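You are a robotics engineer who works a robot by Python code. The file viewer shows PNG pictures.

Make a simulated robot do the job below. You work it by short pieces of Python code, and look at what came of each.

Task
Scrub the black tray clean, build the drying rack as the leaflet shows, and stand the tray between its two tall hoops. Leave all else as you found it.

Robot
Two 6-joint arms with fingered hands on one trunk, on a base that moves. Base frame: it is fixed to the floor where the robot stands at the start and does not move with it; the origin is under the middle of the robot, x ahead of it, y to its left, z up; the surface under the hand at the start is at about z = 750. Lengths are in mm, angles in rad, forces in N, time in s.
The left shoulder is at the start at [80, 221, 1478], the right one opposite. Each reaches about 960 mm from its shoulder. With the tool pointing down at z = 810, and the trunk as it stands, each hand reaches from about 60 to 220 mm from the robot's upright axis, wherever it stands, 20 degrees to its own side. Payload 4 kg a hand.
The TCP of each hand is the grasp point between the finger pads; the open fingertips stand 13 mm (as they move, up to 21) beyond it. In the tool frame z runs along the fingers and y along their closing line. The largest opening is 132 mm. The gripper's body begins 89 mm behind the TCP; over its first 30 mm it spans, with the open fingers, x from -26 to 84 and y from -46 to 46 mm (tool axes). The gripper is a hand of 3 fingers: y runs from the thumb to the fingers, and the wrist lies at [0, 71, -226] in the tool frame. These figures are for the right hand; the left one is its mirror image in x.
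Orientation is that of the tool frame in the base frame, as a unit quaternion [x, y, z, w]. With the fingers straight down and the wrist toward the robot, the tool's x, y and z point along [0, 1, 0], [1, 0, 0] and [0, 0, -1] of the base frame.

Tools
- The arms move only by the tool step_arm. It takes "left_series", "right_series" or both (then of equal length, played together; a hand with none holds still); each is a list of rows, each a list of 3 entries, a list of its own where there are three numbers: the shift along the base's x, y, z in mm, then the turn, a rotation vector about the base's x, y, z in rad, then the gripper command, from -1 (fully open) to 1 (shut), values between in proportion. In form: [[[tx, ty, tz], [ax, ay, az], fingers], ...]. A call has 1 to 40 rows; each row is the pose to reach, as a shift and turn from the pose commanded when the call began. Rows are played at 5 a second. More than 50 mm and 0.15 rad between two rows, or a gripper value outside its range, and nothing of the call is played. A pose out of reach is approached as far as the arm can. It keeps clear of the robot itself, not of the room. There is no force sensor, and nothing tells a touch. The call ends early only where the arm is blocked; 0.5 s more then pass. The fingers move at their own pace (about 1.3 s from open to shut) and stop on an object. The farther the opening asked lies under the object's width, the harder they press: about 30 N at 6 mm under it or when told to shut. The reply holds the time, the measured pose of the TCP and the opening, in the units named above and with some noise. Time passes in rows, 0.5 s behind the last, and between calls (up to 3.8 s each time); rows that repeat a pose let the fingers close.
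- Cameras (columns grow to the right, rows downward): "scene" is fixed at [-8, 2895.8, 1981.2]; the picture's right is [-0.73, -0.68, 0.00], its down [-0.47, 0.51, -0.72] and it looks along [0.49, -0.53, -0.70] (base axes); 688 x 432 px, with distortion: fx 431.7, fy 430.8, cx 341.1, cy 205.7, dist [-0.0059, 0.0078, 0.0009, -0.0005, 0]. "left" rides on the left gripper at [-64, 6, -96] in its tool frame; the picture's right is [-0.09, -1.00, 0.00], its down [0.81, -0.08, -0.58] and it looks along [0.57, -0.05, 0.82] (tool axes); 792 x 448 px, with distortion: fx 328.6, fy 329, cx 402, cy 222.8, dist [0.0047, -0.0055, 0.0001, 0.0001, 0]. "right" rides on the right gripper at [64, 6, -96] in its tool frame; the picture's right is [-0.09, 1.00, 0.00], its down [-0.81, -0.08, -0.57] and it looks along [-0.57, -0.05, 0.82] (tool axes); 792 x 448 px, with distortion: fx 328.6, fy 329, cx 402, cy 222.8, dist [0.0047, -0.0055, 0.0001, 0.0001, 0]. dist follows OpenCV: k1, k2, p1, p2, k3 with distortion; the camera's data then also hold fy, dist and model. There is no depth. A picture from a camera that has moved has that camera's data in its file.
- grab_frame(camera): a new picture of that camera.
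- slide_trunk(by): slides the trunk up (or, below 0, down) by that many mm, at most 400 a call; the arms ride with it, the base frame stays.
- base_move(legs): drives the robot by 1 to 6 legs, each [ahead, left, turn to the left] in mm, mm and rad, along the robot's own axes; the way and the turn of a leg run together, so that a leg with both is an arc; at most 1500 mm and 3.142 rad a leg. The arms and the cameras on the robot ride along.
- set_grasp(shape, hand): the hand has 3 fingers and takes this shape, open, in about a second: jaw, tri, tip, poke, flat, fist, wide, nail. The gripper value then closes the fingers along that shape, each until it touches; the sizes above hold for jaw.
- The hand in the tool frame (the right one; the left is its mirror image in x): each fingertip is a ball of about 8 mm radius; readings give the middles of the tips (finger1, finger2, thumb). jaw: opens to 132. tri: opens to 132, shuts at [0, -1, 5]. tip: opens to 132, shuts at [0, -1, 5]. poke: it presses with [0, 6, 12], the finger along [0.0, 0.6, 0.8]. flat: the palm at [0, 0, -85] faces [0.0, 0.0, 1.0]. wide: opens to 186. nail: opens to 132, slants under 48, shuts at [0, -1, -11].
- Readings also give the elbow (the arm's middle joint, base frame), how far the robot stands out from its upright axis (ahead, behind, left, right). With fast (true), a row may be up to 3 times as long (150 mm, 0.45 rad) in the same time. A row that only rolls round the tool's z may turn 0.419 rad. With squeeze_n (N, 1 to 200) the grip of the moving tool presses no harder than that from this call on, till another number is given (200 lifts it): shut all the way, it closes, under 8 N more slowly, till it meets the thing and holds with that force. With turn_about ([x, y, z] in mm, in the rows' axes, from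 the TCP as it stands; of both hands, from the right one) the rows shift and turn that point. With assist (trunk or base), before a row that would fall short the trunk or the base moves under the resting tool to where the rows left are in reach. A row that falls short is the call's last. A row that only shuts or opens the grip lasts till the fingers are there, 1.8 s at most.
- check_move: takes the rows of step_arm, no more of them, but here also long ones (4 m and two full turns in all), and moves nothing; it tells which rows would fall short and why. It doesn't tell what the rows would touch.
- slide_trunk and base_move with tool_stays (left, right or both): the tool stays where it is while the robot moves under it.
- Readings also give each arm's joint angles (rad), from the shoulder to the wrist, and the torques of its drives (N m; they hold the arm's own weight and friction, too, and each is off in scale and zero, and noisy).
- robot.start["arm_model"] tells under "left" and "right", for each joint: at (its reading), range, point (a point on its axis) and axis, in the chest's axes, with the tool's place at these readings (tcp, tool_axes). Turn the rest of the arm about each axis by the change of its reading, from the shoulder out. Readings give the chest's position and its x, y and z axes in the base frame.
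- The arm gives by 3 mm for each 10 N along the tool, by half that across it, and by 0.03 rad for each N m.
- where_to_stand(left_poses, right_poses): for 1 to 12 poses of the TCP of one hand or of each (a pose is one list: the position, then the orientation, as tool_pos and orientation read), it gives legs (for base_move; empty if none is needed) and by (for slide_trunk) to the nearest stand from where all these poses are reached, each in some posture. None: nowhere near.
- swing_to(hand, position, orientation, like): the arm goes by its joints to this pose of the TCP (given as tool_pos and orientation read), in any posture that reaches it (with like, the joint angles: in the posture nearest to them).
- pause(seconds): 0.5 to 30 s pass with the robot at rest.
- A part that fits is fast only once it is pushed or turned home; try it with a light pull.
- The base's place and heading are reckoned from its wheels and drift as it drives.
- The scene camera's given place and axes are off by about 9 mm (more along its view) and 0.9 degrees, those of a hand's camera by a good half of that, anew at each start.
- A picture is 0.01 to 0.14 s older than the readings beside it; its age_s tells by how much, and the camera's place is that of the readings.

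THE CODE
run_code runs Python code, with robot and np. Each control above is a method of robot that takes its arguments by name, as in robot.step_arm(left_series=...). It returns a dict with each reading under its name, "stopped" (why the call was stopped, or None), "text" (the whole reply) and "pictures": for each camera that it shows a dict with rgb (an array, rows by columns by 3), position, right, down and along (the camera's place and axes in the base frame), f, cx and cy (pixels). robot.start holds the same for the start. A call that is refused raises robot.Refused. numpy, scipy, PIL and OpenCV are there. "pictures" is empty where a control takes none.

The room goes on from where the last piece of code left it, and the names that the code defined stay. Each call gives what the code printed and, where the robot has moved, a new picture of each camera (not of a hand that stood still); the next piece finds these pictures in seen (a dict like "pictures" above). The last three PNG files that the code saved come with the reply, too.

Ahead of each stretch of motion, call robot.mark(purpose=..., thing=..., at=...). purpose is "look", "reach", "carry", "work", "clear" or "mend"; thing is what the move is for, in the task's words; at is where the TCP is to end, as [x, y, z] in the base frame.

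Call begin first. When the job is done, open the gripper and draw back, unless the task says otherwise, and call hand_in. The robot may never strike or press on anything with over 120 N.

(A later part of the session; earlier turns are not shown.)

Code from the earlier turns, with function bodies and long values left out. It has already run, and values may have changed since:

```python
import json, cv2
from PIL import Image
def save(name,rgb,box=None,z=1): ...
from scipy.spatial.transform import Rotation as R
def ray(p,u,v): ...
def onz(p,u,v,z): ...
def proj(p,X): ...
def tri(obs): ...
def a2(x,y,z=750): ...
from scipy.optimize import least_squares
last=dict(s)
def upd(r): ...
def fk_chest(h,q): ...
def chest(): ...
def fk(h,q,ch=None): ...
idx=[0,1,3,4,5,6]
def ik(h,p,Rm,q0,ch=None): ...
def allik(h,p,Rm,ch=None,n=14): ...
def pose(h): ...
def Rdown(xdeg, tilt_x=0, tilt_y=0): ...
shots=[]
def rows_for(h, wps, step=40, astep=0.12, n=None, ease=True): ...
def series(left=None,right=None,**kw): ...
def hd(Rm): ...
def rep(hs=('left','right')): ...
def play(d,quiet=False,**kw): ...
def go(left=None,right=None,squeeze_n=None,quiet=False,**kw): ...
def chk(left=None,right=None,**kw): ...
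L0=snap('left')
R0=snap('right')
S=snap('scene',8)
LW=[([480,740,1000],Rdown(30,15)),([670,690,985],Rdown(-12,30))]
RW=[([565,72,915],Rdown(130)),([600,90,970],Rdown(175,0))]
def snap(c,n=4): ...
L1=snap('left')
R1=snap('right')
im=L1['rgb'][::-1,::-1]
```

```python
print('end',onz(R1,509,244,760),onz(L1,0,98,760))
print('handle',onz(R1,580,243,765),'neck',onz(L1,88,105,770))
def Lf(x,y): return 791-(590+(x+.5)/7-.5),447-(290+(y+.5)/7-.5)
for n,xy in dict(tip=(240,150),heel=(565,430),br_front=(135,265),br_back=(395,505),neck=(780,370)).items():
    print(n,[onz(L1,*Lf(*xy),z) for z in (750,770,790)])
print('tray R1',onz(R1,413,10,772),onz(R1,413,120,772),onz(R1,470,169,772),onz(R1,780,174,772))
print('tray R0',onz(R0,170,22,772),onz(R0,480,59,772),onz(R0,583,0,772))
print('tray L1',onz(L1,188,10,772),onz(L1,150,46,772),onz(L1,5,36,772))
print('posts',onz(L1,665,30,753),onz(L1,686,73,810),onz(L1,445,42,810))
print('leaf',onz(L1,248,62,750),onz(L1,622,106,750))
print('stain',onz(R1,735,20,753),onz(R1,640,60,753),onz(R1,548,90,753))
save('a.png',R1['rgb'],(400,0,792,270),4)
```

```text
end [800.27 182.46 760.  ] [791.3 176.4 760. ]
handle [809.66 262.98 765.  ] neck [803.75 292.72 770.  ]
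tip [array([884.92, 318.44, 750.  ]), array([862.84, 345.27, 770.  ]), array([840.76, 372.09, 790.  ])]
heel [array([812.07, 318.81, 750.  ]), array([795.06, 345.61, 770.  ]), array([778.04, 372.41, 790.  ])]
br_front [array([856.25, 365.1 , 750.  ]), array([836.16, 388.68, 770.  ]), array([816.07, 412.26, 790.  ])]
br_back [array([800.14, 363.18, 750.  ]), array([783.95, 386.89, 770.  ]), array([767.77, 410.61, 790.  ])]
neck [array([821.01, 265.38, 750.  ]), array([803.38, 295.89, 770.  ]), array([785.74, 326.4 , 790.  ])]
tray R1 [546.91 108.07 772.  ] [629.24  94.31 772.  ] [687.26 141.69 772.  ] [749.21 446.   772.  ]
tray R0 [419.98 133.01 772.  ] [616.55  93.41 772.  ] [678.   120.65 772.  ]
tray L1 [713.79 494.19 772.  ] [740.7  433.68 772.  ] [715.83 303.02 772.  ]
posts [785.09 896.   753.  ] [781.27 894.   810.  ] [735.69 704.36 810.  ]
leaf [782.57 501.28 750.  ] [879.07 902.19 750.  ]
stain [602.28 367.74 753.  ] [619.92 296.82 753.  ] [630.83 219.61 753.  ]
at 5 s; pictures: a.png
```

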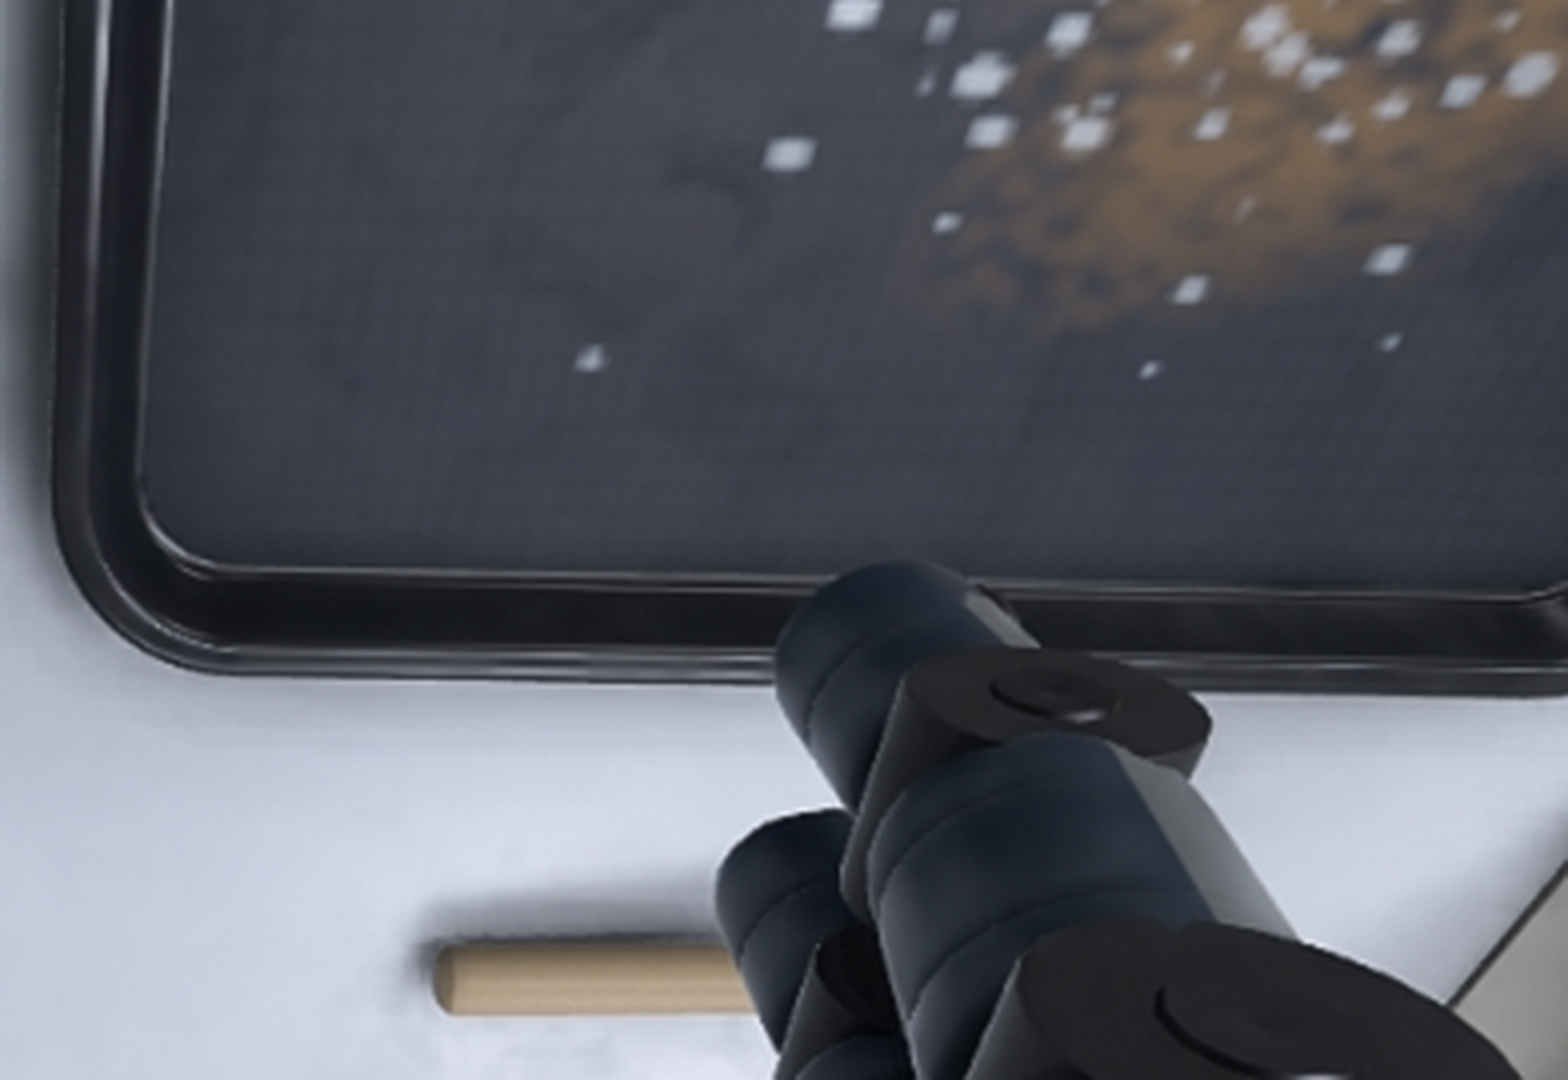

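```python
def A(x,y): return 380+(x+.5)/5-.5,10+(y+.5)/5-.5
l0p,l0R=L0['tp'],L0['tR']; r0p,r0R=R0['tp'],R0['tR']
pts=[([782.6,501.3,750],A(725,340)),([879,902,750],A(470,445)),([797,180,760],A(838,232)),([785,896,753],A(560,470)),
 (l0p+l0R@[0,-75,4],A(1302,450)),(l0p+l0R@[0,74,5],A(1125,395)),(r0p+r0R@[0,74,5],A(1047,108))]
def adj(p,x):
    q=dict(p);Rr=R.from_rotvec(x[:3]).as_matrix()
    for k in('right','down','along'): q[k]=Rr@p[k]
    q['position']=p['position']+x[3:]; return q
def f(x):
    q=adj(S,x); return np.r_[np.concatenate([proj(q,X)[0]-uv for X,uv in pts]),x[3:]/9]
r=least_squares(f,np.zeros(6));print(np.degrees(r.x[:3]),r.x[3:],r.fun)
sx=r.x; Sc=adj(S,sx)
def a2(x,y,z=750): return onz(Sc,*A(x,y),z)
for n,xy in dict(tc1=(385,915),tc2=(755,122),tc3=(1290,330),tray1=(783,325,770),tray2=(985,232,770),tray3=(1195,315,770),tray4=(1003,425,770),stain=(960,340),board1=(105,623),board2=(365,793),board3=(633,632),post1=(560,470),post2=(686,415),post3=(903,527),post4=(775,595),leg=(972,812,0)).items():
    print(n,a2(*xy))
print('leg2',onz(Sc,437,276,0))
im=S['rgb'].copy(); z=6
im=np.array(Image.fromarray(im).crop((560,60,688,240)).resize((128*z,180*z),Image.LANCZOS))
for X in ([0,0,0],[0,0,200],[0,0,300],[0,0,400],[0,0,600],[300,0,250],[0,300,250],[300,0,0],[0,300,0],[100,0,400]):
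    u=proj(Sc,X)[0]; c=(int((u[0]-560+.5)*z),int((u[1]-60+.5)*z)); cv2.circle(im,c,4,(255,0,0),-1); cv2.putText(im,str(X),(c[0]-130,c[1]),0,.45,(255,255,0))
Image.fromarray(im).save('a.png')
bp=list(np.array([806,290,770.]))+list(R.from_matrix(Rdown(-100)).as_quat())
print(robot.where_to_stand(right_poses=[bp,[500,200,830]+bp[3:],[650,330,830]+bp[3:]],left_poses=[[600,490,770]+list(R.from_matrix(Rdown(-10)).as_quat())])['text'])
```

```text
[ 1.08 -0.97 -0.35] [-1.59  0.69 -0.58] [ 0.15 -0.67  0.68  0.31 -0.62 -0.62 -0.84  0.29 -0.16 -0.2   0.52  0.33
  0.23  0.57 -0.18  0.08 -0.06]
tc1 [ 552.66 1611.52  750.  ]
tc2 [1019.47  -82.42  750.  ]
tc3 [302.07  80.77 750.  ]
tray1 [732.48 473.28 770.  ]
tray2 [649.07  96.95 770.  ]
tray3 [388.58 156.26 770.  ]
tray4 [459.91 535.91 770.  ]
stain [576.35 339.76 750.  ]
board1 [ 982.93 1423.98  750.  ]
board2 [ 651.16 1484.51  750.  ]
board3 [ 587.74 1106.98  750.  ]
post1 [784.93 885.58 750.  ]
post2 [736.22 694.63 750.  ]
post3 [467.35 761.91 750.  ]
post4 [512.3  960.34 750.  ]
leg [391.45 108.88   0.  ]
leg2 [ 610.89 1495.61    0.  ]
legs: [[375.0, 450.0, 0.0]]
by: 0.0
at 5 s; pictures: scene, a.png
```

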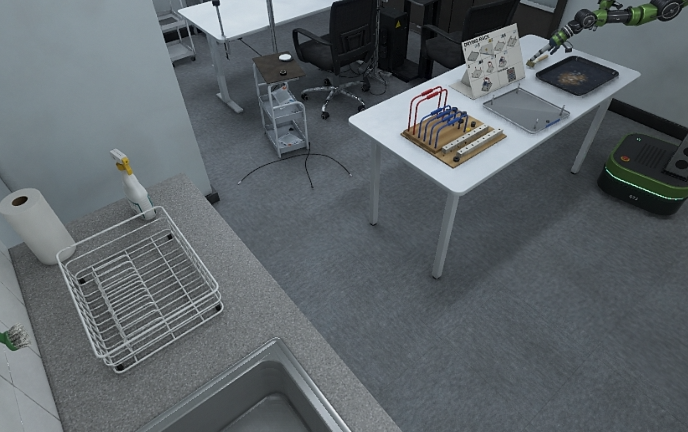

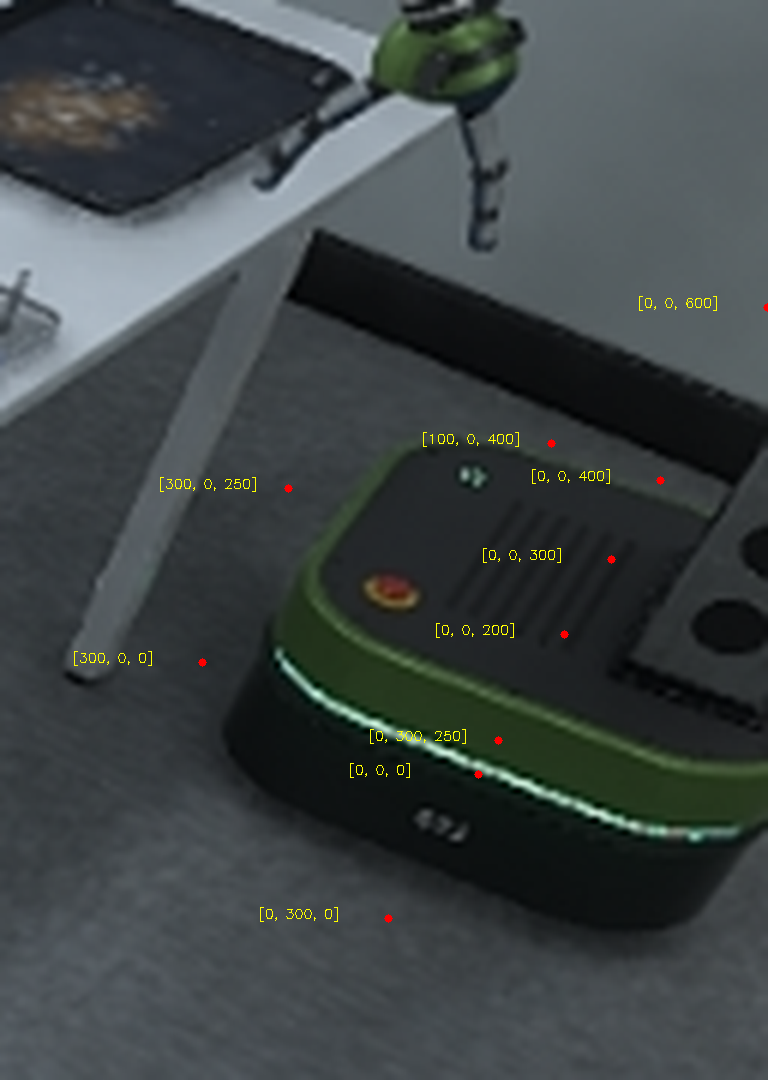

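```python
def chat(x,y,th,z=1478): 
    Rz=R.from_euler('z',th).as_matrix(); return np.array([x,y,z])+Rz@[3,0,0],Rz
def pq(q): return np.round(q[idx],2).tolist()
for zc in(1478,1400):
  print(zc)
  for h in('left','right'):
    q=np.array(last[h+'_joint angles']);p,Rm=pose(h)
    for t in(.25,.5,.75,1):
        q,e=ik(h,p,Rm,q,chat(150*t,450*t,-.16*t,zc)); print(h,t,pq(q),round(e,1))
for by in (380,450):
 for zc in (1478,1400):
  ch=chat(150,by,-.16,zc);print(by,zc)
  for p,Rm in(([806,290,770],Rdown(-100)),([806,290,770],Rdown(-100,-20)),([500,200,800],Rdown(-100,15)),([500,200,800],Rdown(-100,35)),([650,340,800],Rdown(-100,35)),([500,340,800],Rdown(-100,35)),([500,340,800],Rdown(-120,35))):
    print(p,[pq(q) for q in allik('right',p,Rm,ch,8)])
  print('L',[pq(q) for q in allik('left',[600,500,770],Rdown(-10),ch,8)])
```

```text
1478
left 0.25 [0.69, 0.4, 1.37, -0.17, -0.94, -2.19] 0.0
left 0.5 [0.59, 0.14, 1.74, -0.27, -1.07, -2.07] 0.0
left 0.75 [0.41, -0.08, 2.0, -0.42, -1.17, -1.87] 0.0
left 1 [0.13, -0.25, 2.15, -0.63, -1.32, -1.58] 0.0
right 0.25 [-0.53, 0.55, 1.15, -0.64, -2.01, -1.2] 22.2
right 0.5 [-0.4, 0.32, 1.52, -0.71, -2.01, -1.43] 18.2
right 0.75 [-0.24, 0.19, 1.72, -0.75, -1.98, -1.65] 0.0
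right 1 [-0.02, 0.12, 1.81, -0.73, -1.83, -1.85] 0.0
1400
left 0.25 [0.69, 0.45, 1.53, -0.15, -1.14, -2.23] 0.0
left 0.5 [0.59, 0.2, 1.9, -0.25, -1.29, -2.13] 0.0
left 0.75 [0.41, -0.01, 2.16, -0.4, -1.39, -1.97] 0.0
left 1 [0.13, -0.17, 2.32, -0.6, -1.53, -1.73] 0.0
right 0.25 [-0.51, 0.57, 1.27, -0.69, -2.01, -1.34] 69.7
right 0.5 [-0.38, 0.32, 1.67, -0.77, -2.01, -1.58] 61.5
right 0.75 [-0.22, 0.22, 1.87, -0.8, -2.01, -1.8] 33.2
right 1 [-0.02, 0.2, 1.96, -0.78, -1.99, -2.01] 0.0
380 1478
[806, 290, 770] []
[806, 290, 770] []
[500, 200, 800] [[-0.62, -0.25, 1.68, -0.68, -1.05, -2.37], [-0.62, -0.25, 1.68, 2.46, 1.04, 0.78]]
[500, 200, 800] [[-0.8, -0.1, 1.44, -0.92, -1.3, -2.31], [-0.8, -0.1, 1.44, 2.22, 1.3, 0.83]]
[650, 340, 800] []
[500, 340, 800] [[-1.07, 0.18, 1.11, -0.89, -1.48, -2.11], [-1.07, 0.18, 1.11, 2.25, 1.48, 1.03]]
[500, 340, 800] [[-0.99, 0.31, 0.93, -0.81, -1.64, -1.9], [-0.99, 0.31, 0.93, 2.33, 1.64, 1.24]]
L [[-0.28, -0.02, 1.38, -0.67, -1.58, -1.24], [-0.28, -0.02, 1.38, 2.48, 1.58, 1.91]]
380 1400
[806, 290, 770] [[-0.44, 0.59, 0.75, -0.43, -0.74, -2.46], [-0.44, 0.59, 0.75, 2.71, 0.74, 0.68]]
[806, 290, 770] [[-0.31, 0.48, 0.89, 0.07, -0.61, -2.73]]
[500, 200, 800] [[-0.62, -0.28, 1.93, -0.61, -1.22, -2.51], [-0.62, -0.28, 1.93, 2.53, 1.22, 0.63]]
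[500, 200, 800] [[-0.8, -0.15, 1.72, -0.89, -1.45, -2.5], [-0.8, -0.15, 1.72, 2.26, 1.45, 0.65]]
[650, 340, 800] [[-0.84, 0.45, 0.95, -0.91, -1.38, -2.34], [-0.84, 0.45, 0.95, 2.23, 1.38, 0.8]]
[500, 340, 800] [[-1.07, 0.12, 1.42, -0.89, -1.64, -2.31], [-1.07, 0.12, 1.43, 2.25, 1.64, 0.83]]
[500, 340, 800] [[-0.99, 0.23, 1.28, -0.84, -1.83, -2.1], [-0.99, 0.23, 1.28, 2.3, 1.83, 1.04]]
L [[-0.28, -0.06, 1.66, -0.68, -1.76, -1.38], [-0.28, -0.06, 1.66, 2.46, 1.76, 1.76]]
450 1478
[806, 290, 770] []
[806, 290, 770] []
[500, 200, 800] [[-0.37, -0.31, 1.72, -0.58, -0.89, -2.6], [-0.37, -0.31, 1.72, 2.56, 0.89, 0.54]]
[500, 200, 800] [[-0.6, -0.2, 1.53, -0.93, -1.15, -2.43], [-0.6, -0.2, 1.53, 2.21, 1.15, 0.71]]
[650, 340, 800] [[-0.73, 0.41, 0.77, -0.98, -1.16, -2.22], [-0.73, 0.41, 0.77, 2.17, 1.16, 0.92]]
[500, 340, 800] [[-0.95, 0.02, 1.3, -0.91, -1.42, -2.21], [-0.95, 0.02, 1.3, 2.23, 1.42, 0.93]]
[500, 340, 800] [[-0.88, 0.15, 1.15, -0.85, -1.6, -2.02], [-0.88, 0.15, 1.15, 2.29, 1.6, 1.12]]
L [[-0.44, 0.08, 1.27, -0.62, -1.66, -1.1], [-0.44, 0.08, 1.27, 2.52, 1.66, 2.04]]
450 1400
[806, 290, 770] [[-0.32, 0.52, 0.86, -0.32, -0.74, -2.65], [-0.32, 0.52, 0.86, 2.83, 0.74, 0.49]]
[806, 290, 770] [[-0.18, 0.46, 0.93, 0.22, -0.64, -2.95]]
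[500, 200, 800] [[-0.37, -0.35, 1.98, -0.51, -1.08, -2.74], [-0.37, -0.35, 1.98, 2.64, 1.08, 0.4]]
[500, 200, 800] [[-0.6, -0.25, 1.8, -0.86, -1.29, -2.62], [-0.6, -0.25, 1.8, 2.28, 1.29, 0.52]]
[650, 340, 800] [[-0.73, 0.31, 1.17, -0.89, -1.34, -2.47], [-0.73, 0.31, 1.17, 2.25, 1.34, 0.67]]
[500, 340, 800] [[-0.95, -0.03, 1.59, -0.89, -1.57, -2.4], [-0.95, -0.03, 1.59, 2.25, 1.57, 0.74]]
[500, 340, 800] [[-0.88, 0.09, 1.46, -0.87, -1.77, -2.21], [-0.88, 0.09, 1.46, 2.27, 1.77, 0.93]]
L [[-0.44, 0.03, 1.56, -0.65, -1.86, -1.25], [-0.44, 0.03, 1.56, 2.49, 1.86, 1.9]]
at 5 s; pictures: none, as the robot has not moved
```

```python
robot.mark(purpose='reach',thing='brush',at=[795,225,880])
RW=[([600,-100,960],Rdown(-93))]
d=series(right=RW); t=robot.check_move(**d)['text']; print(t)
if t.startswith('every'):
    play(d)
    R2=snap('right')
    r=upd(robot.base_move(legs=[[170,430,0],[0,0,-.16]],tool_stays='left')); print(r['text'])
    r=upd(robot.slide_trunk(by=-80)); rep()
    R3=snap('right');L3=snap('left')
```

```text
every row is in reach
right fingertips at the last pose, as now bent (base frame): [[526.0, -109.0, 954.0], [528.0, -85.0, 954.0], [676.0, -103.0, 955.0]]
right [ 599.6 -100.5  958.1] head -92.9 z [-0.003, 0.006, -1.0] gap 131.9 q [-0.265, 0.237, 0.0, 1.632, -0.209, -1.203, -2.817] tq [-0.49, 18.63, 0.12, 10.78, -0.22, 0.4, -0.18]
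t: 20.5
left_tool_pos: [668.5, 688.5, 987.8]
left_orientation: [0.96, -0.101, 0.262, 0.027]
left_finger_gap: 131.9
left_shape: jaw
left_fingertips: [[-11.8, 74.3, 5.1], [12.3, 74.0, 5.2], [0.5, -74.9, 4.0]]
left_joint angles: [0.173, -0.311, 0.0, 2.206, -0.599, -1.283, -1.606]
left_joint torques: [-0.83, 3.69, -0.53, 6.47, -0.27, 0.21, 0.07]
left_elbow: [203.6, 638.9, 1108.1]
right_tool_pos: [745.1, 240.1, 959.6]
right_orientation: [-0.629, 0.777, 0.003, 0.001]
right_finger_gap: 131.9
right_shape: jaw
right_fingertips: [[12.7, 73.4, 4.8], [-11.9, 73.7, 5.1], [-0.2, -74.8, 4.0]]
right_joint angles: [-0.265, 0.243, 0.0, 1.623, -0.211, -1.199, -2.815]
right_joint torques: [-0.77, 18.68, 0.19, 10.39, -0.17, 0.5, -0.21]
right_elbow: [337.2, 215.5, 1121.3]
trunk travel left (down, up): [-731.0, 109.0]
robot x, y, heading: [168.6, 434.6, -0.158]
stands out: [688.0, 290.0, 417.0, 308.0]
chest position: [171.7, 434.7, 1478.1]
chest axes: [[0.9874, -0.1584, -0.0015], [0.1584, 0.9874, -0.0004], [0.0015, 0.0002, 1.0]]
left [668.5 689.2 908.4] head -12.0 z [0.497, -0.105, -0.861] gap 131.9 q [0.173, -0.311, 0.0, 2.21, -0.599, -1.286, -1.609] tq [-0.54, 3.12, -0.18, 6.26, -0.17, 0.25, 0.0]
right [745.5 240.4 879.9] head -101.9 z [0.001, 0.008, -1.0] gap 131.9 q [-0.265, 0.243, 0.0, 1.625, -0.209, -1.199, -2.815] tq [-0.88, 18.69, 0.21, 10.44, -0.16, 0.54, -0.26]
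at 22 s; pictures: scene, right, left
```

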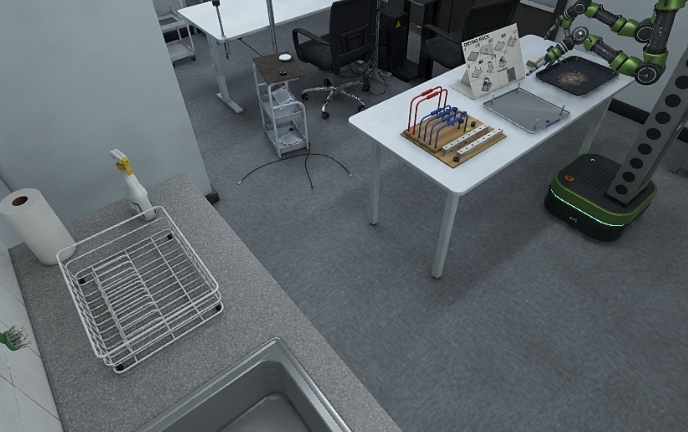

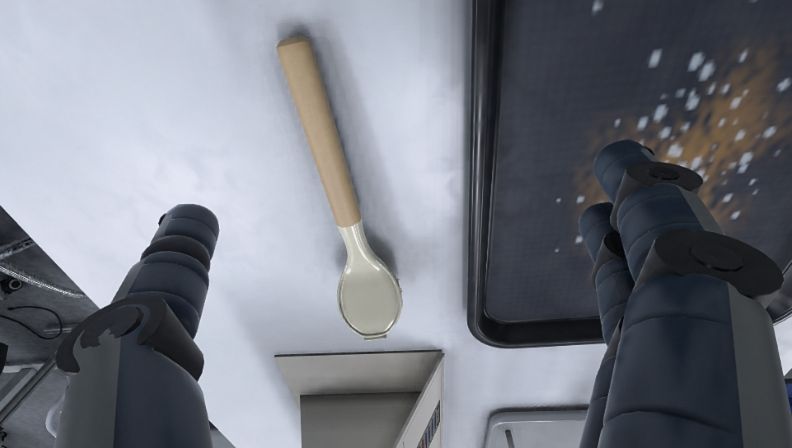

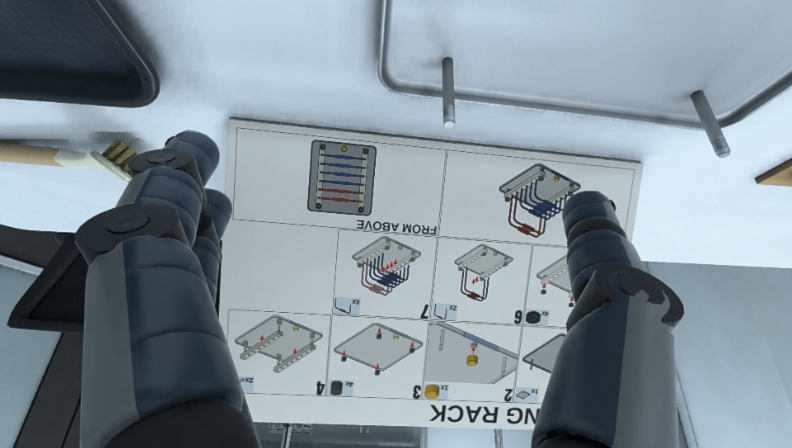

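```python
save('a.png',R3['rgb'],(250,20,450,350),3)
save('b.png',L3['rgb'],(0,110,200,200),6)
save('c.png',L3['rgb'][::-1,::-1],(30,280,400,400),4)
print('junction',tri([(R3,349,224),(L3,57,157)]),tri([(R3,349,224),(L1,87,104)]))
print('end',tri([(R3,293,42),(R1,511,244)]))
print('tip',tri([(R3,374,337),(L1,*Lf(245,150))]))
print('leafcorner',tri([(R3,443,351),(L3,229,117)]),tri([(L1,248,62),(L3,229,117)]))
print('post',tri([(L1,445,42),(L3,449,124)]),tri([(L1,686,73),(L3,724,153)]))
```

```text
junction (array([802.65, 302.08, 773.3 ]), [np.float64(4.999687945632584), np.float64(4.999687945632487)]) (array([802.01, 300.83, 776.49]), [np.float64(4.302733348112797), np.float64(4.302733348112905)])
end (array([791.33, 182.79, 770.46]), [np.float64(0.8841674241130001), np.float64(0.8841674241130685)])
tip (array([819.22, 396.43, 808.34]), [np.float64(0.8449398193483137), np.float64(0.8449398193481521)])
leafcorner (array([777.89, 508.38, 755.14]), [np.float64(3.772384180815673), np.float64(3.772384180815409)]) (array([793.47, 490.53, 735.13]), [np.float64(0.3392227493482461), np.float64(0.3392227493481685)])
post (array([739.23, 705.31, 805.16]), [np.float64(0.9409660037725781), np.float64(0.9409660037728501)]) (array([786.05, 900.26, 803.81]), [np.float64(1.51774362721417), np.float64(1.517743627213892)])
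at 22 s; pictures: a.png, b.png, c.png
```

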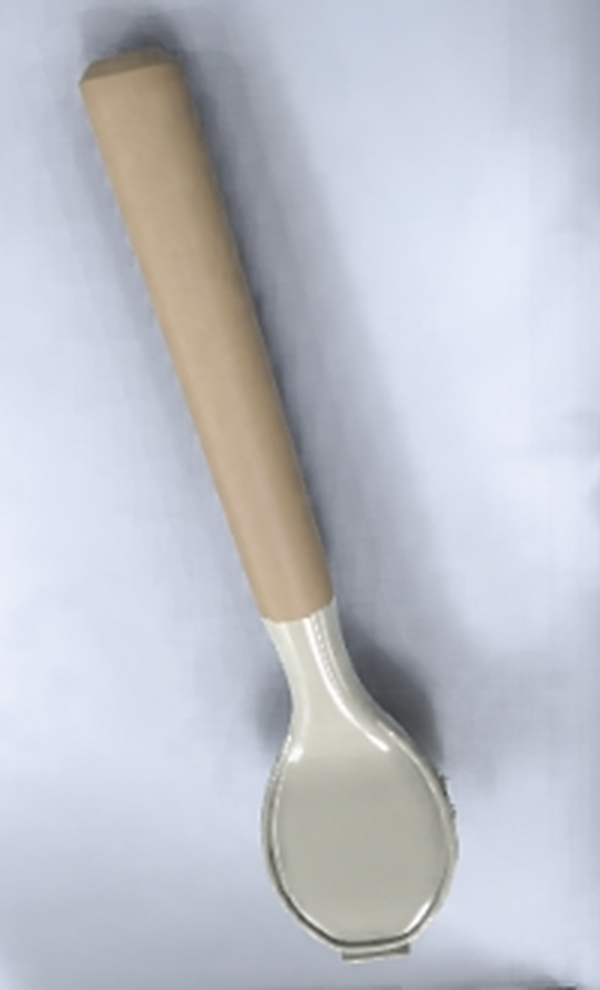

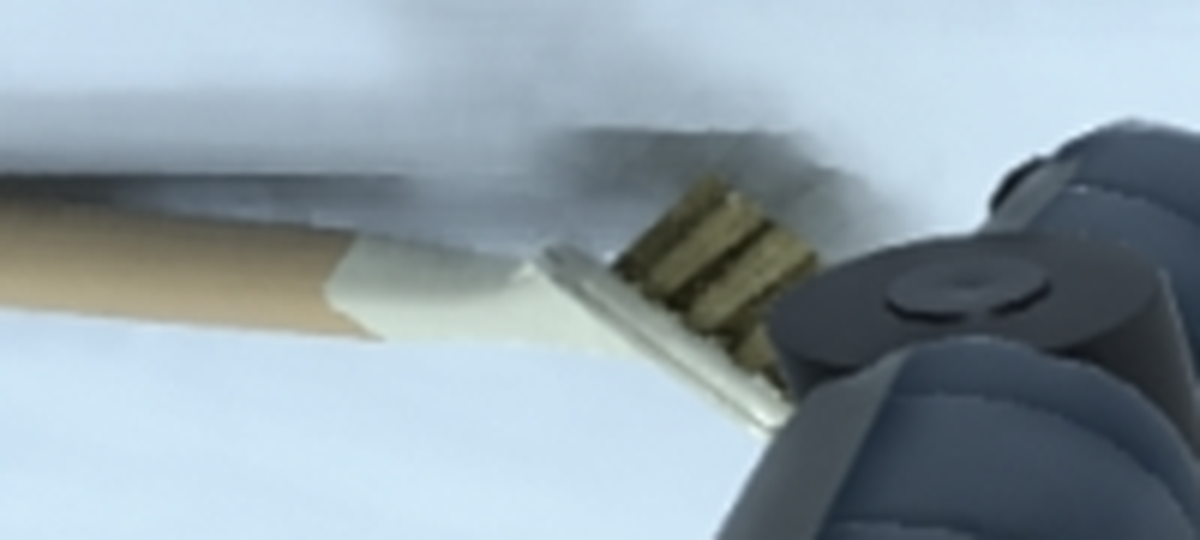

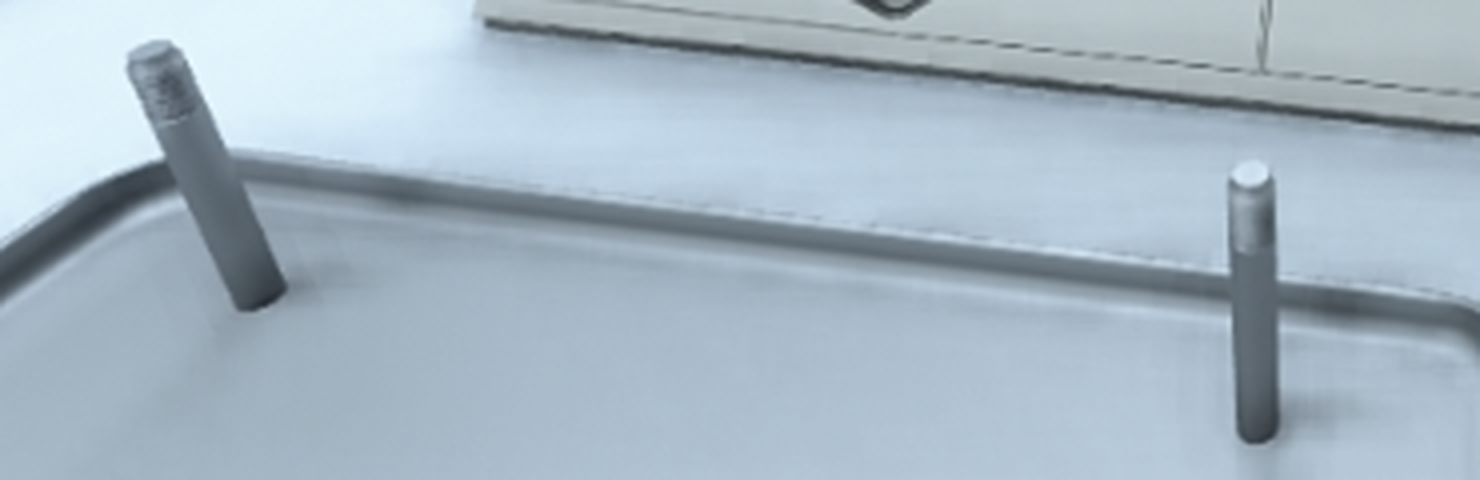

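```python
e=onz(R3,293,42,764);j=onz(R3,349,224,780);t=onz(R3,374,337,808);print(e,j,t,onz(R3,369,300,797))
d=(j-e);d[2]=0;d/=np.linalg.norm(d);print(np.degrees(np.arctan2(d[1],d[0])))
nrm=np.array([d[1],-d[0],0])
def onplane(p,u,v,p0,n):
    o,dd=ray(p,u,v);return o+dd*((p0-o)@n)/(dd@n)
for n,(xy,off) in dict(tip=((245,150),0),heel=((565,425),0),br_front=((135,265),-8),br_back=((395,505),-8),jtop=((752,308),3),jbot=((778,428),-4),endtop=((1380,352),3),endbot=((1390,468),-4),neck=((600,360),0)).items():
    X=onplane(L1,*Lf(*xy),e+off*nrm,nrm);print(n,round((X-e)@d,1),round(X[2],1))
print('widths',np.linalg.norm(onz(R3,337,227,778)-onz(R3,361,221,778)),np.linalg.norm(onz(R3,277,45,764)-onz(R3,310,40,764)),np.linalg.norm(onz(R3,337,295,795)-onz(R3,402,300,795)))
print('tray',onz(R3,471,0,772),onz(R3,467,310,772),onz(R3,500,348,772),onz(R3,600,343,772))
print('trayL',onz(L3,160,85,772),onz(L3,100,0,772),onz(L3,130,107,772),onz(L3,0,98,772))
```

```text
[792.96 183.76 764.  ] [805.12 300.7  780.  ] [818.47 396.04 808.  ] [811.81 363.98 797.  ]
84.06333913728805
tip 219.1 812.7
heel 143.2 756.2
br_front 236.7 796.6
br_back 175.2 746.3
jtop 117.9 779.3
jbot 110.8 760.0
endtop -0.1 770.6
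endbot -5.3 751.3
neck 143.2 770.6
widths 19.00748241223822 19.3437016106914 52.15345183875238
tray [694.33 193.52 772.  ] [741.03 430.22 772.  ] [719.39 499.5  772.  ] [620.24 521.46 772.  ]
trayL [719.22 493.37 772.  ] [658.52 507.84 772.  ] [738.04 449.11 772.  ] [719.01 345.71 772.  ]
at 22 s; pictures: none, as the robot has not moved
```

```python
gp=e+d*108; gp[2]=769; Rg=Rdown(84-180,-12); brush_d=d.copy(); brush_e=e.copy()
pre=gp-Rg[:,2]*45
LW=[([520,525,880],Rdown(-60,22))];RW=[(pre,Rg,.3)]
dd=series(left=LW,right=RW); t=robot.check_move(**dd)['text']; print(t)
if t.startswith('every'):
    robot.mark(purpose='reach',thing='brush',at=list(gp))
    play(dd); R4=snap('right');L4=snap('left'); print(last['right_fingertips'])
```

```text
every row is in reach
left fingertips at the last pose, as now bent (base frame): [[453.0, 496.0, 869.0], [464.0, 477.0, 878.0], [587.0, 562.0, 875.0]]
right fingertips at the last pose, as now bent (base frame): [[730.0, 280.0, 805.0], [732.0, 303.0, 810.0], [879.0, 275.0, 808.0]]
left [522.2 525.  878.7] head -59.8 z [0.184, -0.326, -0.927] gap 131.9 q [-0.36, -0.623, 0.0, 2.356, -0.475, -1.105, -1.878] tq [-0.27, -1.34, -0.04, 6.77, 0.02, 0.24, -0.1]
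right [803.6 281.4 811.7] head -95.9 z [0.022, 0.204, -0.979] gap 45.6 q [-0.234, 0.377, 0.0, 1.22, 0.056, -0.874, -2.908] tq [-0.63, 21.84, 0.57, 11.25, -0.01, 0.51, -0.19]
[[11.9, 31.2, 4.7], [-12.6, 31.4, 5.6], [0.0, -31.6, 4.0]]
at 25 s; pictures: scene, right, left
```

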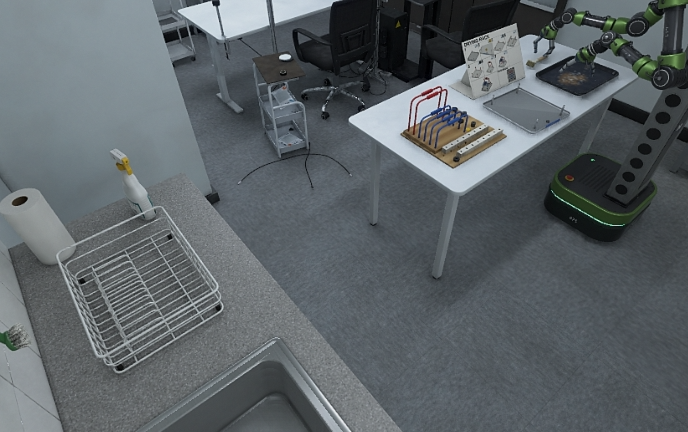

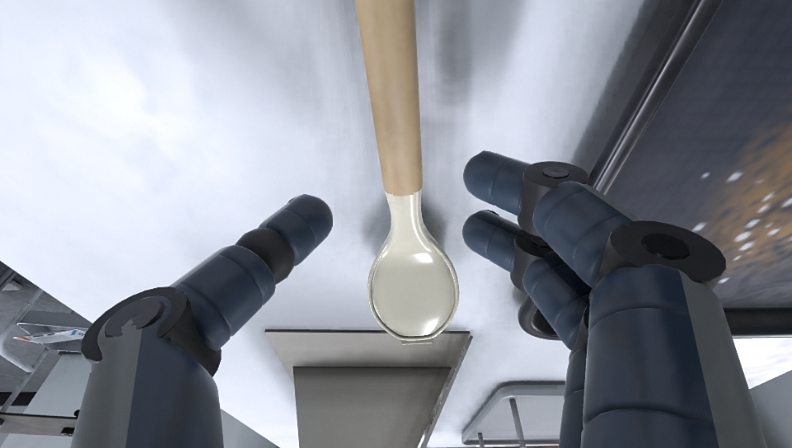

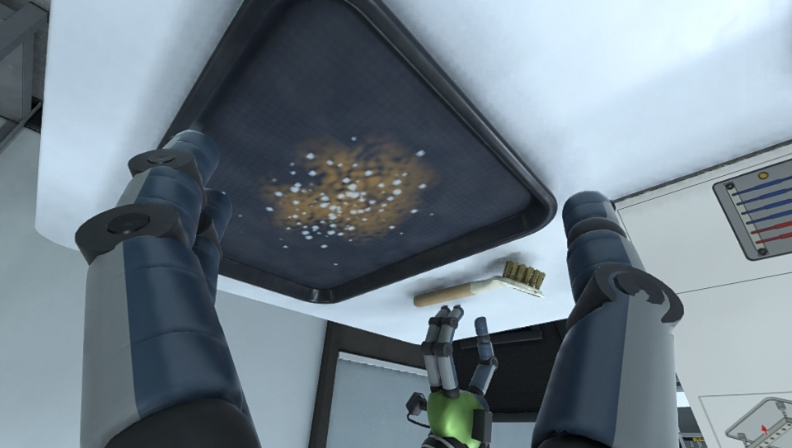

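```python
print('junction',tri([(R3,349,224),(R4,403,194)]),tri([(L4,473,289),(R4,403,194)]))
print('tip',tri([(R3,374,337),(R4,417,341)]))
print('leafcorner',tri([(R3,443,351),(R4,470,333)]))
def ortho(p,z,x0,x1,y0,y1,k=2):
    xs=np.arange(x1,x0,-1/k);ys=np.arange(y1,y0,-1/k)
    Y,X=np.meshgrid(ys,xs); P=np.stack([X.ravel(),Y.ravel(),np.full(X.size,z)],1)
    c=P-p['position']; zc=c@p['along']; a=c@p['right']/zc; b=c@p['down']/zc
    r2=a*a+b*b;k1,k2,p1,p2,_=p['dist'];rad=1+k1*r2+k2*r2*r2
    u=p['f']*(a*rad+2*p1*a*b+p2*(r2+2*a*a))+p['cx'];v=p['fy']*(b*rad+p1*(r2+2*b*b)+2*p2*a*b)+p['cy']
    bad=(zc<1)|(r2>3);u[bad]=-1e3
    return cv2.remap(p['rgb'],u.reshape(X.shape).astype(np.float32),v.reshape(X.shape).astype(np.float32),cv2.INTER_CUBIC)
def grid(im,x0,x1,y0,y1,k=2,g=50):
    im=im.copy()
    for x in range(int(np.ceil(x0/g)*g),int(x1),g):
        r=int((x1-x)*k);cv2.putText(im,str(x),(2,r-2),0,.45,(255,0,0))
        for y in range(int(np.ceil(y0/g)*g),int(y1),g): cv2.drawMarker(im,(int((y1-y)*k),r),(0,255,0),0,7)
    for y in range(int(np.ceil(y0/g)*g),int(y1),g): cv2.putText(im,str(y),(int((y1-y)*k)-12,12),0,.45,(255,0,0))
    return im
def so(name,p,z,box,k=2,g=50): Image.fromarray(grid(ortho(p,z,*box,k),*box,k,g)).save(name)
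tb=(380,780,70,570)
so('a.png',L4,753,tb);so('b.png',R3,753,tb)
def over(p,pts,rad=None):
    im=cv2.resize(p['rgb'],None,fx=2,fy=2,interpolation=cv2.INTER_CUBIC)
    for X in pts:
        u=proj(p,X)[0]*2+.5;r=2*329*(rad or 1)/np.linalg.norm(X-p['position']);cv2.circle(im,(int(u[0]*16),int(u[1]*16)),int(r*16),(255,0,0),1,cv2.LINE_AA,4)
    return im
Image.fromarray(over(R4,[R4['tp']+R4['tR']@t for t in R4['tips']],8)[200:600,400:1300]).save('c.png')
```

```text
junction (array([806.21, 302.26, 778.11]), [np.float64(0.40412410404217836), np.float64(0.4041241040422448)]) (array([801.49, 302.17, 770.66]), [np.float64(7.696355883227815), np.float64(7.696355883228063)])
tip (array([815.88, 390.46, 812.02]), [np.float64(0.36036863305946515), np.float64(0.36036863305951383)])
leafcorner (array([780.6 , 507.43, 758.58]), [np.float64(0.07506497570387541), np.float64(0.07506497570392263)])
at 25 s; pictures: a.png, b.png, c.png
```

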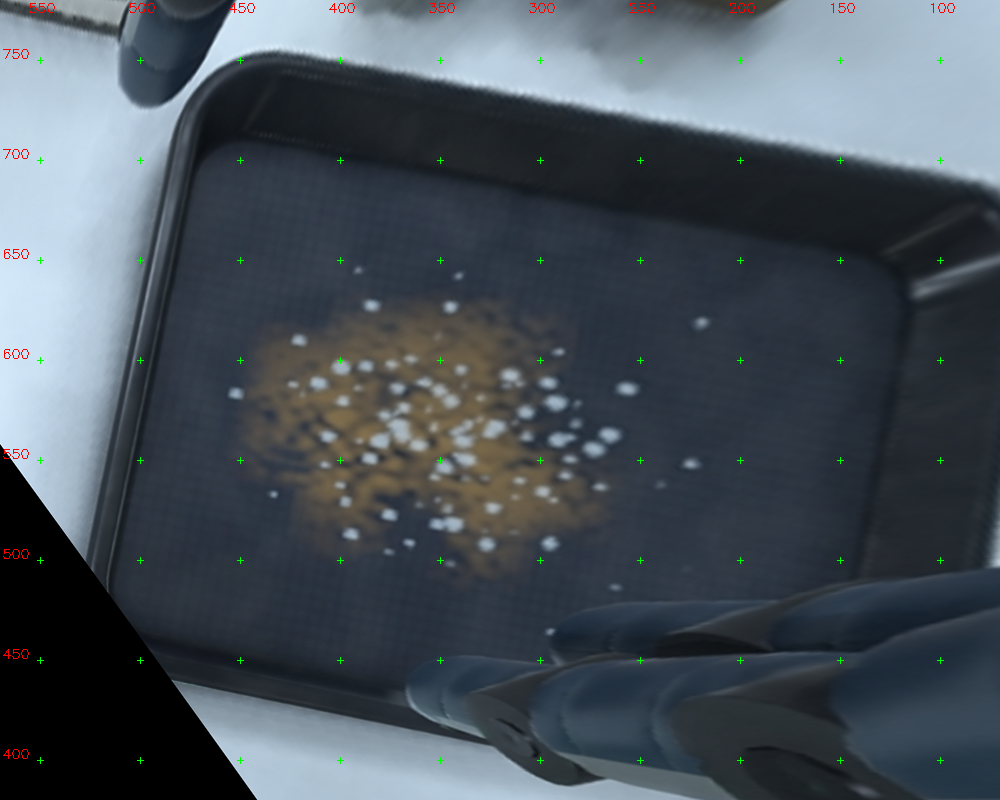

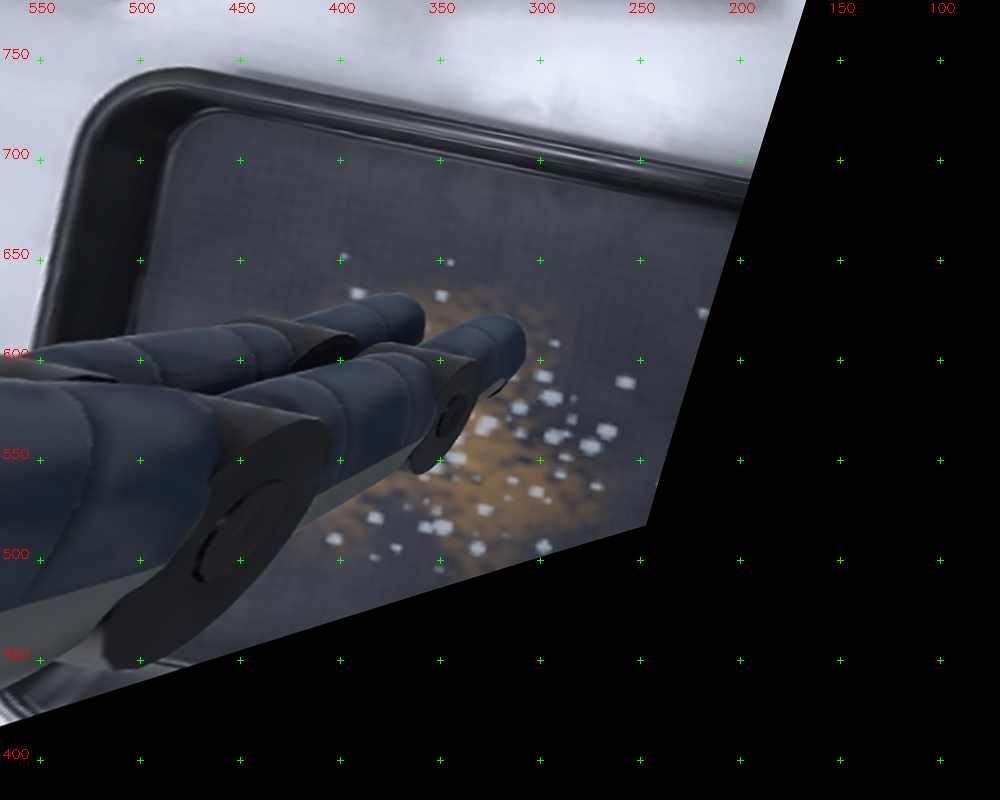

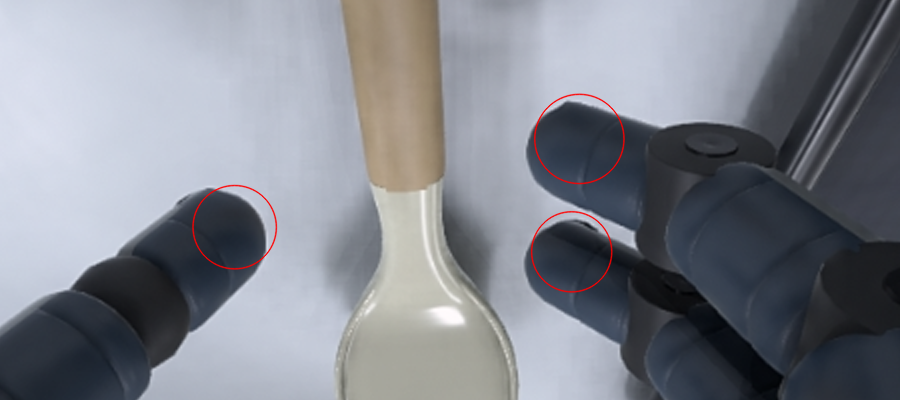

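```python
gp=np.array([805.3,291.5,772.5]); Rg=Rdown(-96,-14)
RLh=Rdown(-65,30)
robot.mark(purpose='reach',thing='brush',at=list(gp))
go(left=[([528,487,800],RLh,.25)],right=[(gp,Rg,.3)],step=25)
r=play({'right_series':[[[0,0,0],[0,0,0],1.0]]}); print(last['right_fingertips'])
R5=snap('right');L5=snap('left')
```

```text
left [527.2 487.4 800. ] head -65.2 z [0.212, -0.457, -0.864] gap 50.8 q [-0.38, -0.607, 0.0, 2.075, -0.49, -0.73, -1.731] tq [-0.24, -1.62, -0.21, 6.53, 0.07, 0.39, -0.03]
right [804.2 292.  773.9] head -96.0 z [0.022, 0.242, -0.97] gap 45.6 q [-0.237, 0.401, 0.0, 1.065, 0.101, -0.74, -2.92] tq [-0.3, 21.38, 0.52, 10.76, 0.08, 0.53, -0.19]
right [805.9 290.9 773.5] head -96.0 z [0.022, 0.242, -0.97] gap 15.1 q [-0.237, 0.403, 0.0, 1.059, 0.101, -0.738, -2.92] tq [-0.88, 23.36, 0.14, 10.45, 0.06, 0.66, -0.12]
[[12.4, 15.1, 4.8], [-12.5, 13.4, 4.3], [0.1, -12.1, 2.1]]
at 29 s; pictures: scene, right, left
```

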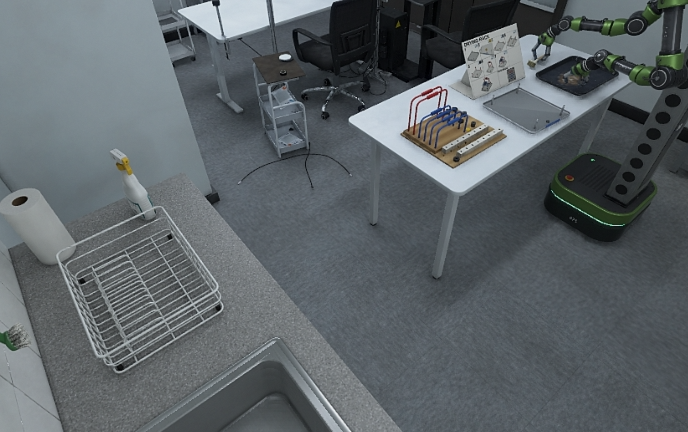

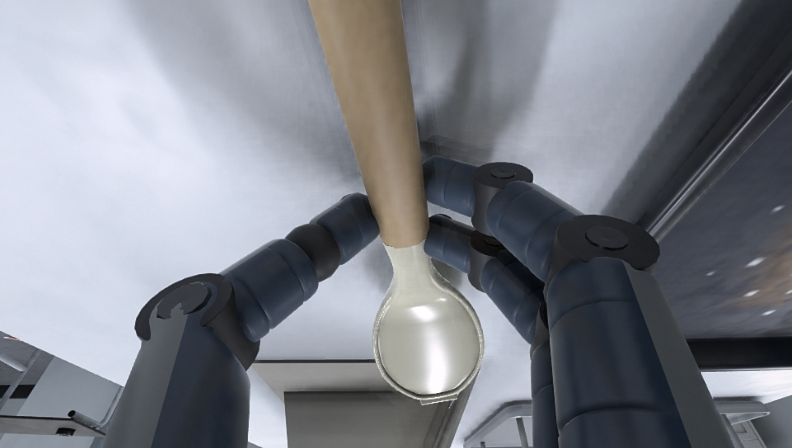

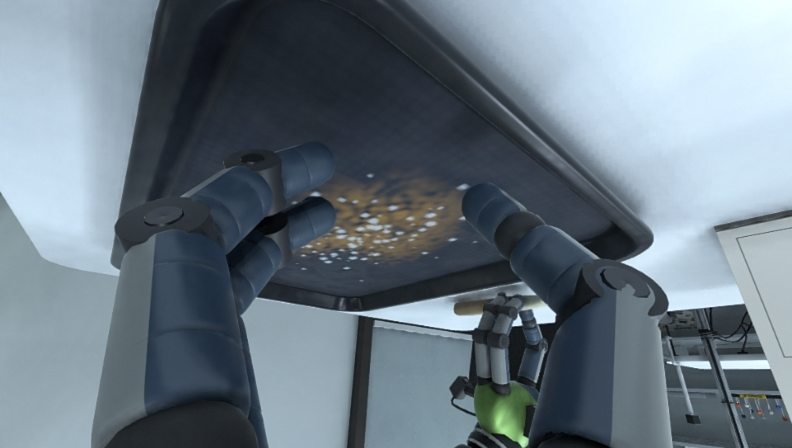

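```python
def Jac(h):
    q=np.array(last[h+'_joint angles']);p,Rm,_=fk(h,q);J=[]
    for i in idx:
        q2=q.copy();q2[i]+=1e-4;p2,R2,_=fk(h,q2);J.append(np.r_[(p2-p)/1e-4/1000,R.from_matrix(R2@Rm.T).as_rotvec()/1e-4])
    return np.array(J).T
Rs=Rdown(-96,24)
robot.mark(purpose='carry',thing='brush',at=[562,254,840])
RW=[([800,288,830],Rdown(-96,-8)),([700,270,860],Rdown(-96,10)),([562,254,842],Rs)]
LW=[([528,487,772],RLh)]
dd=series(left=LW,right=RW); t=robot.check_move(**dd)['text']; print(t)
if t.startswith('every'):
    play(dd); R6=snap('right');L6=snap('left'); print(last['right_fingertips'],last['left_fingertips'])
    save('a.png',L6['rgb'][::-1,::-1],(250,0,650,330),3)
```

```text
every row is in reach
left fingertips at the last pose, as now bent (base frame): [[495.0, 480.0, 761.0], [504.0, 461.0, 773.0], [559.0, 499.0, 768.0]]
right fingertips at the last pose, as now bent (base frame): [[546.0, 244.0, 842.0], [549.0, 266.0, 832.0], [575.0, 253.0, 840.0]]
left [528.4 486.3 772.5] head -64.4 z [0.205, -0.45, -0.869] gap 49.9 q [-0.391, -0.579, 0.0, 1.984, -0.536, -0.693, -1.667] tq [-0.75, -1.84, -0.37, 4.91, 0.05, -0.11, -0.16]
right [562.8 255.3 842.3] head -95.9 z [-0.034, -0.403, -0.915] gap 15.1 q [-0.641, -0.152, 0.0, 1.911, -0.684, -1.339, -2.695] tq [-0.43, 8.07, 0.35, 11.12, -0.42, 0.22, -0.33]
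[[12.4, 15.1, 4.8], [-12.5, 13.4, 4.3], [0.1, -14.5, 2.4]] [[-12.6, 31.5, 5.2], [11.2, 32.9, 5.6], [0.1, -33.8, 4.1]]
at 32 s; pictures: scene, right, left, a.png
```

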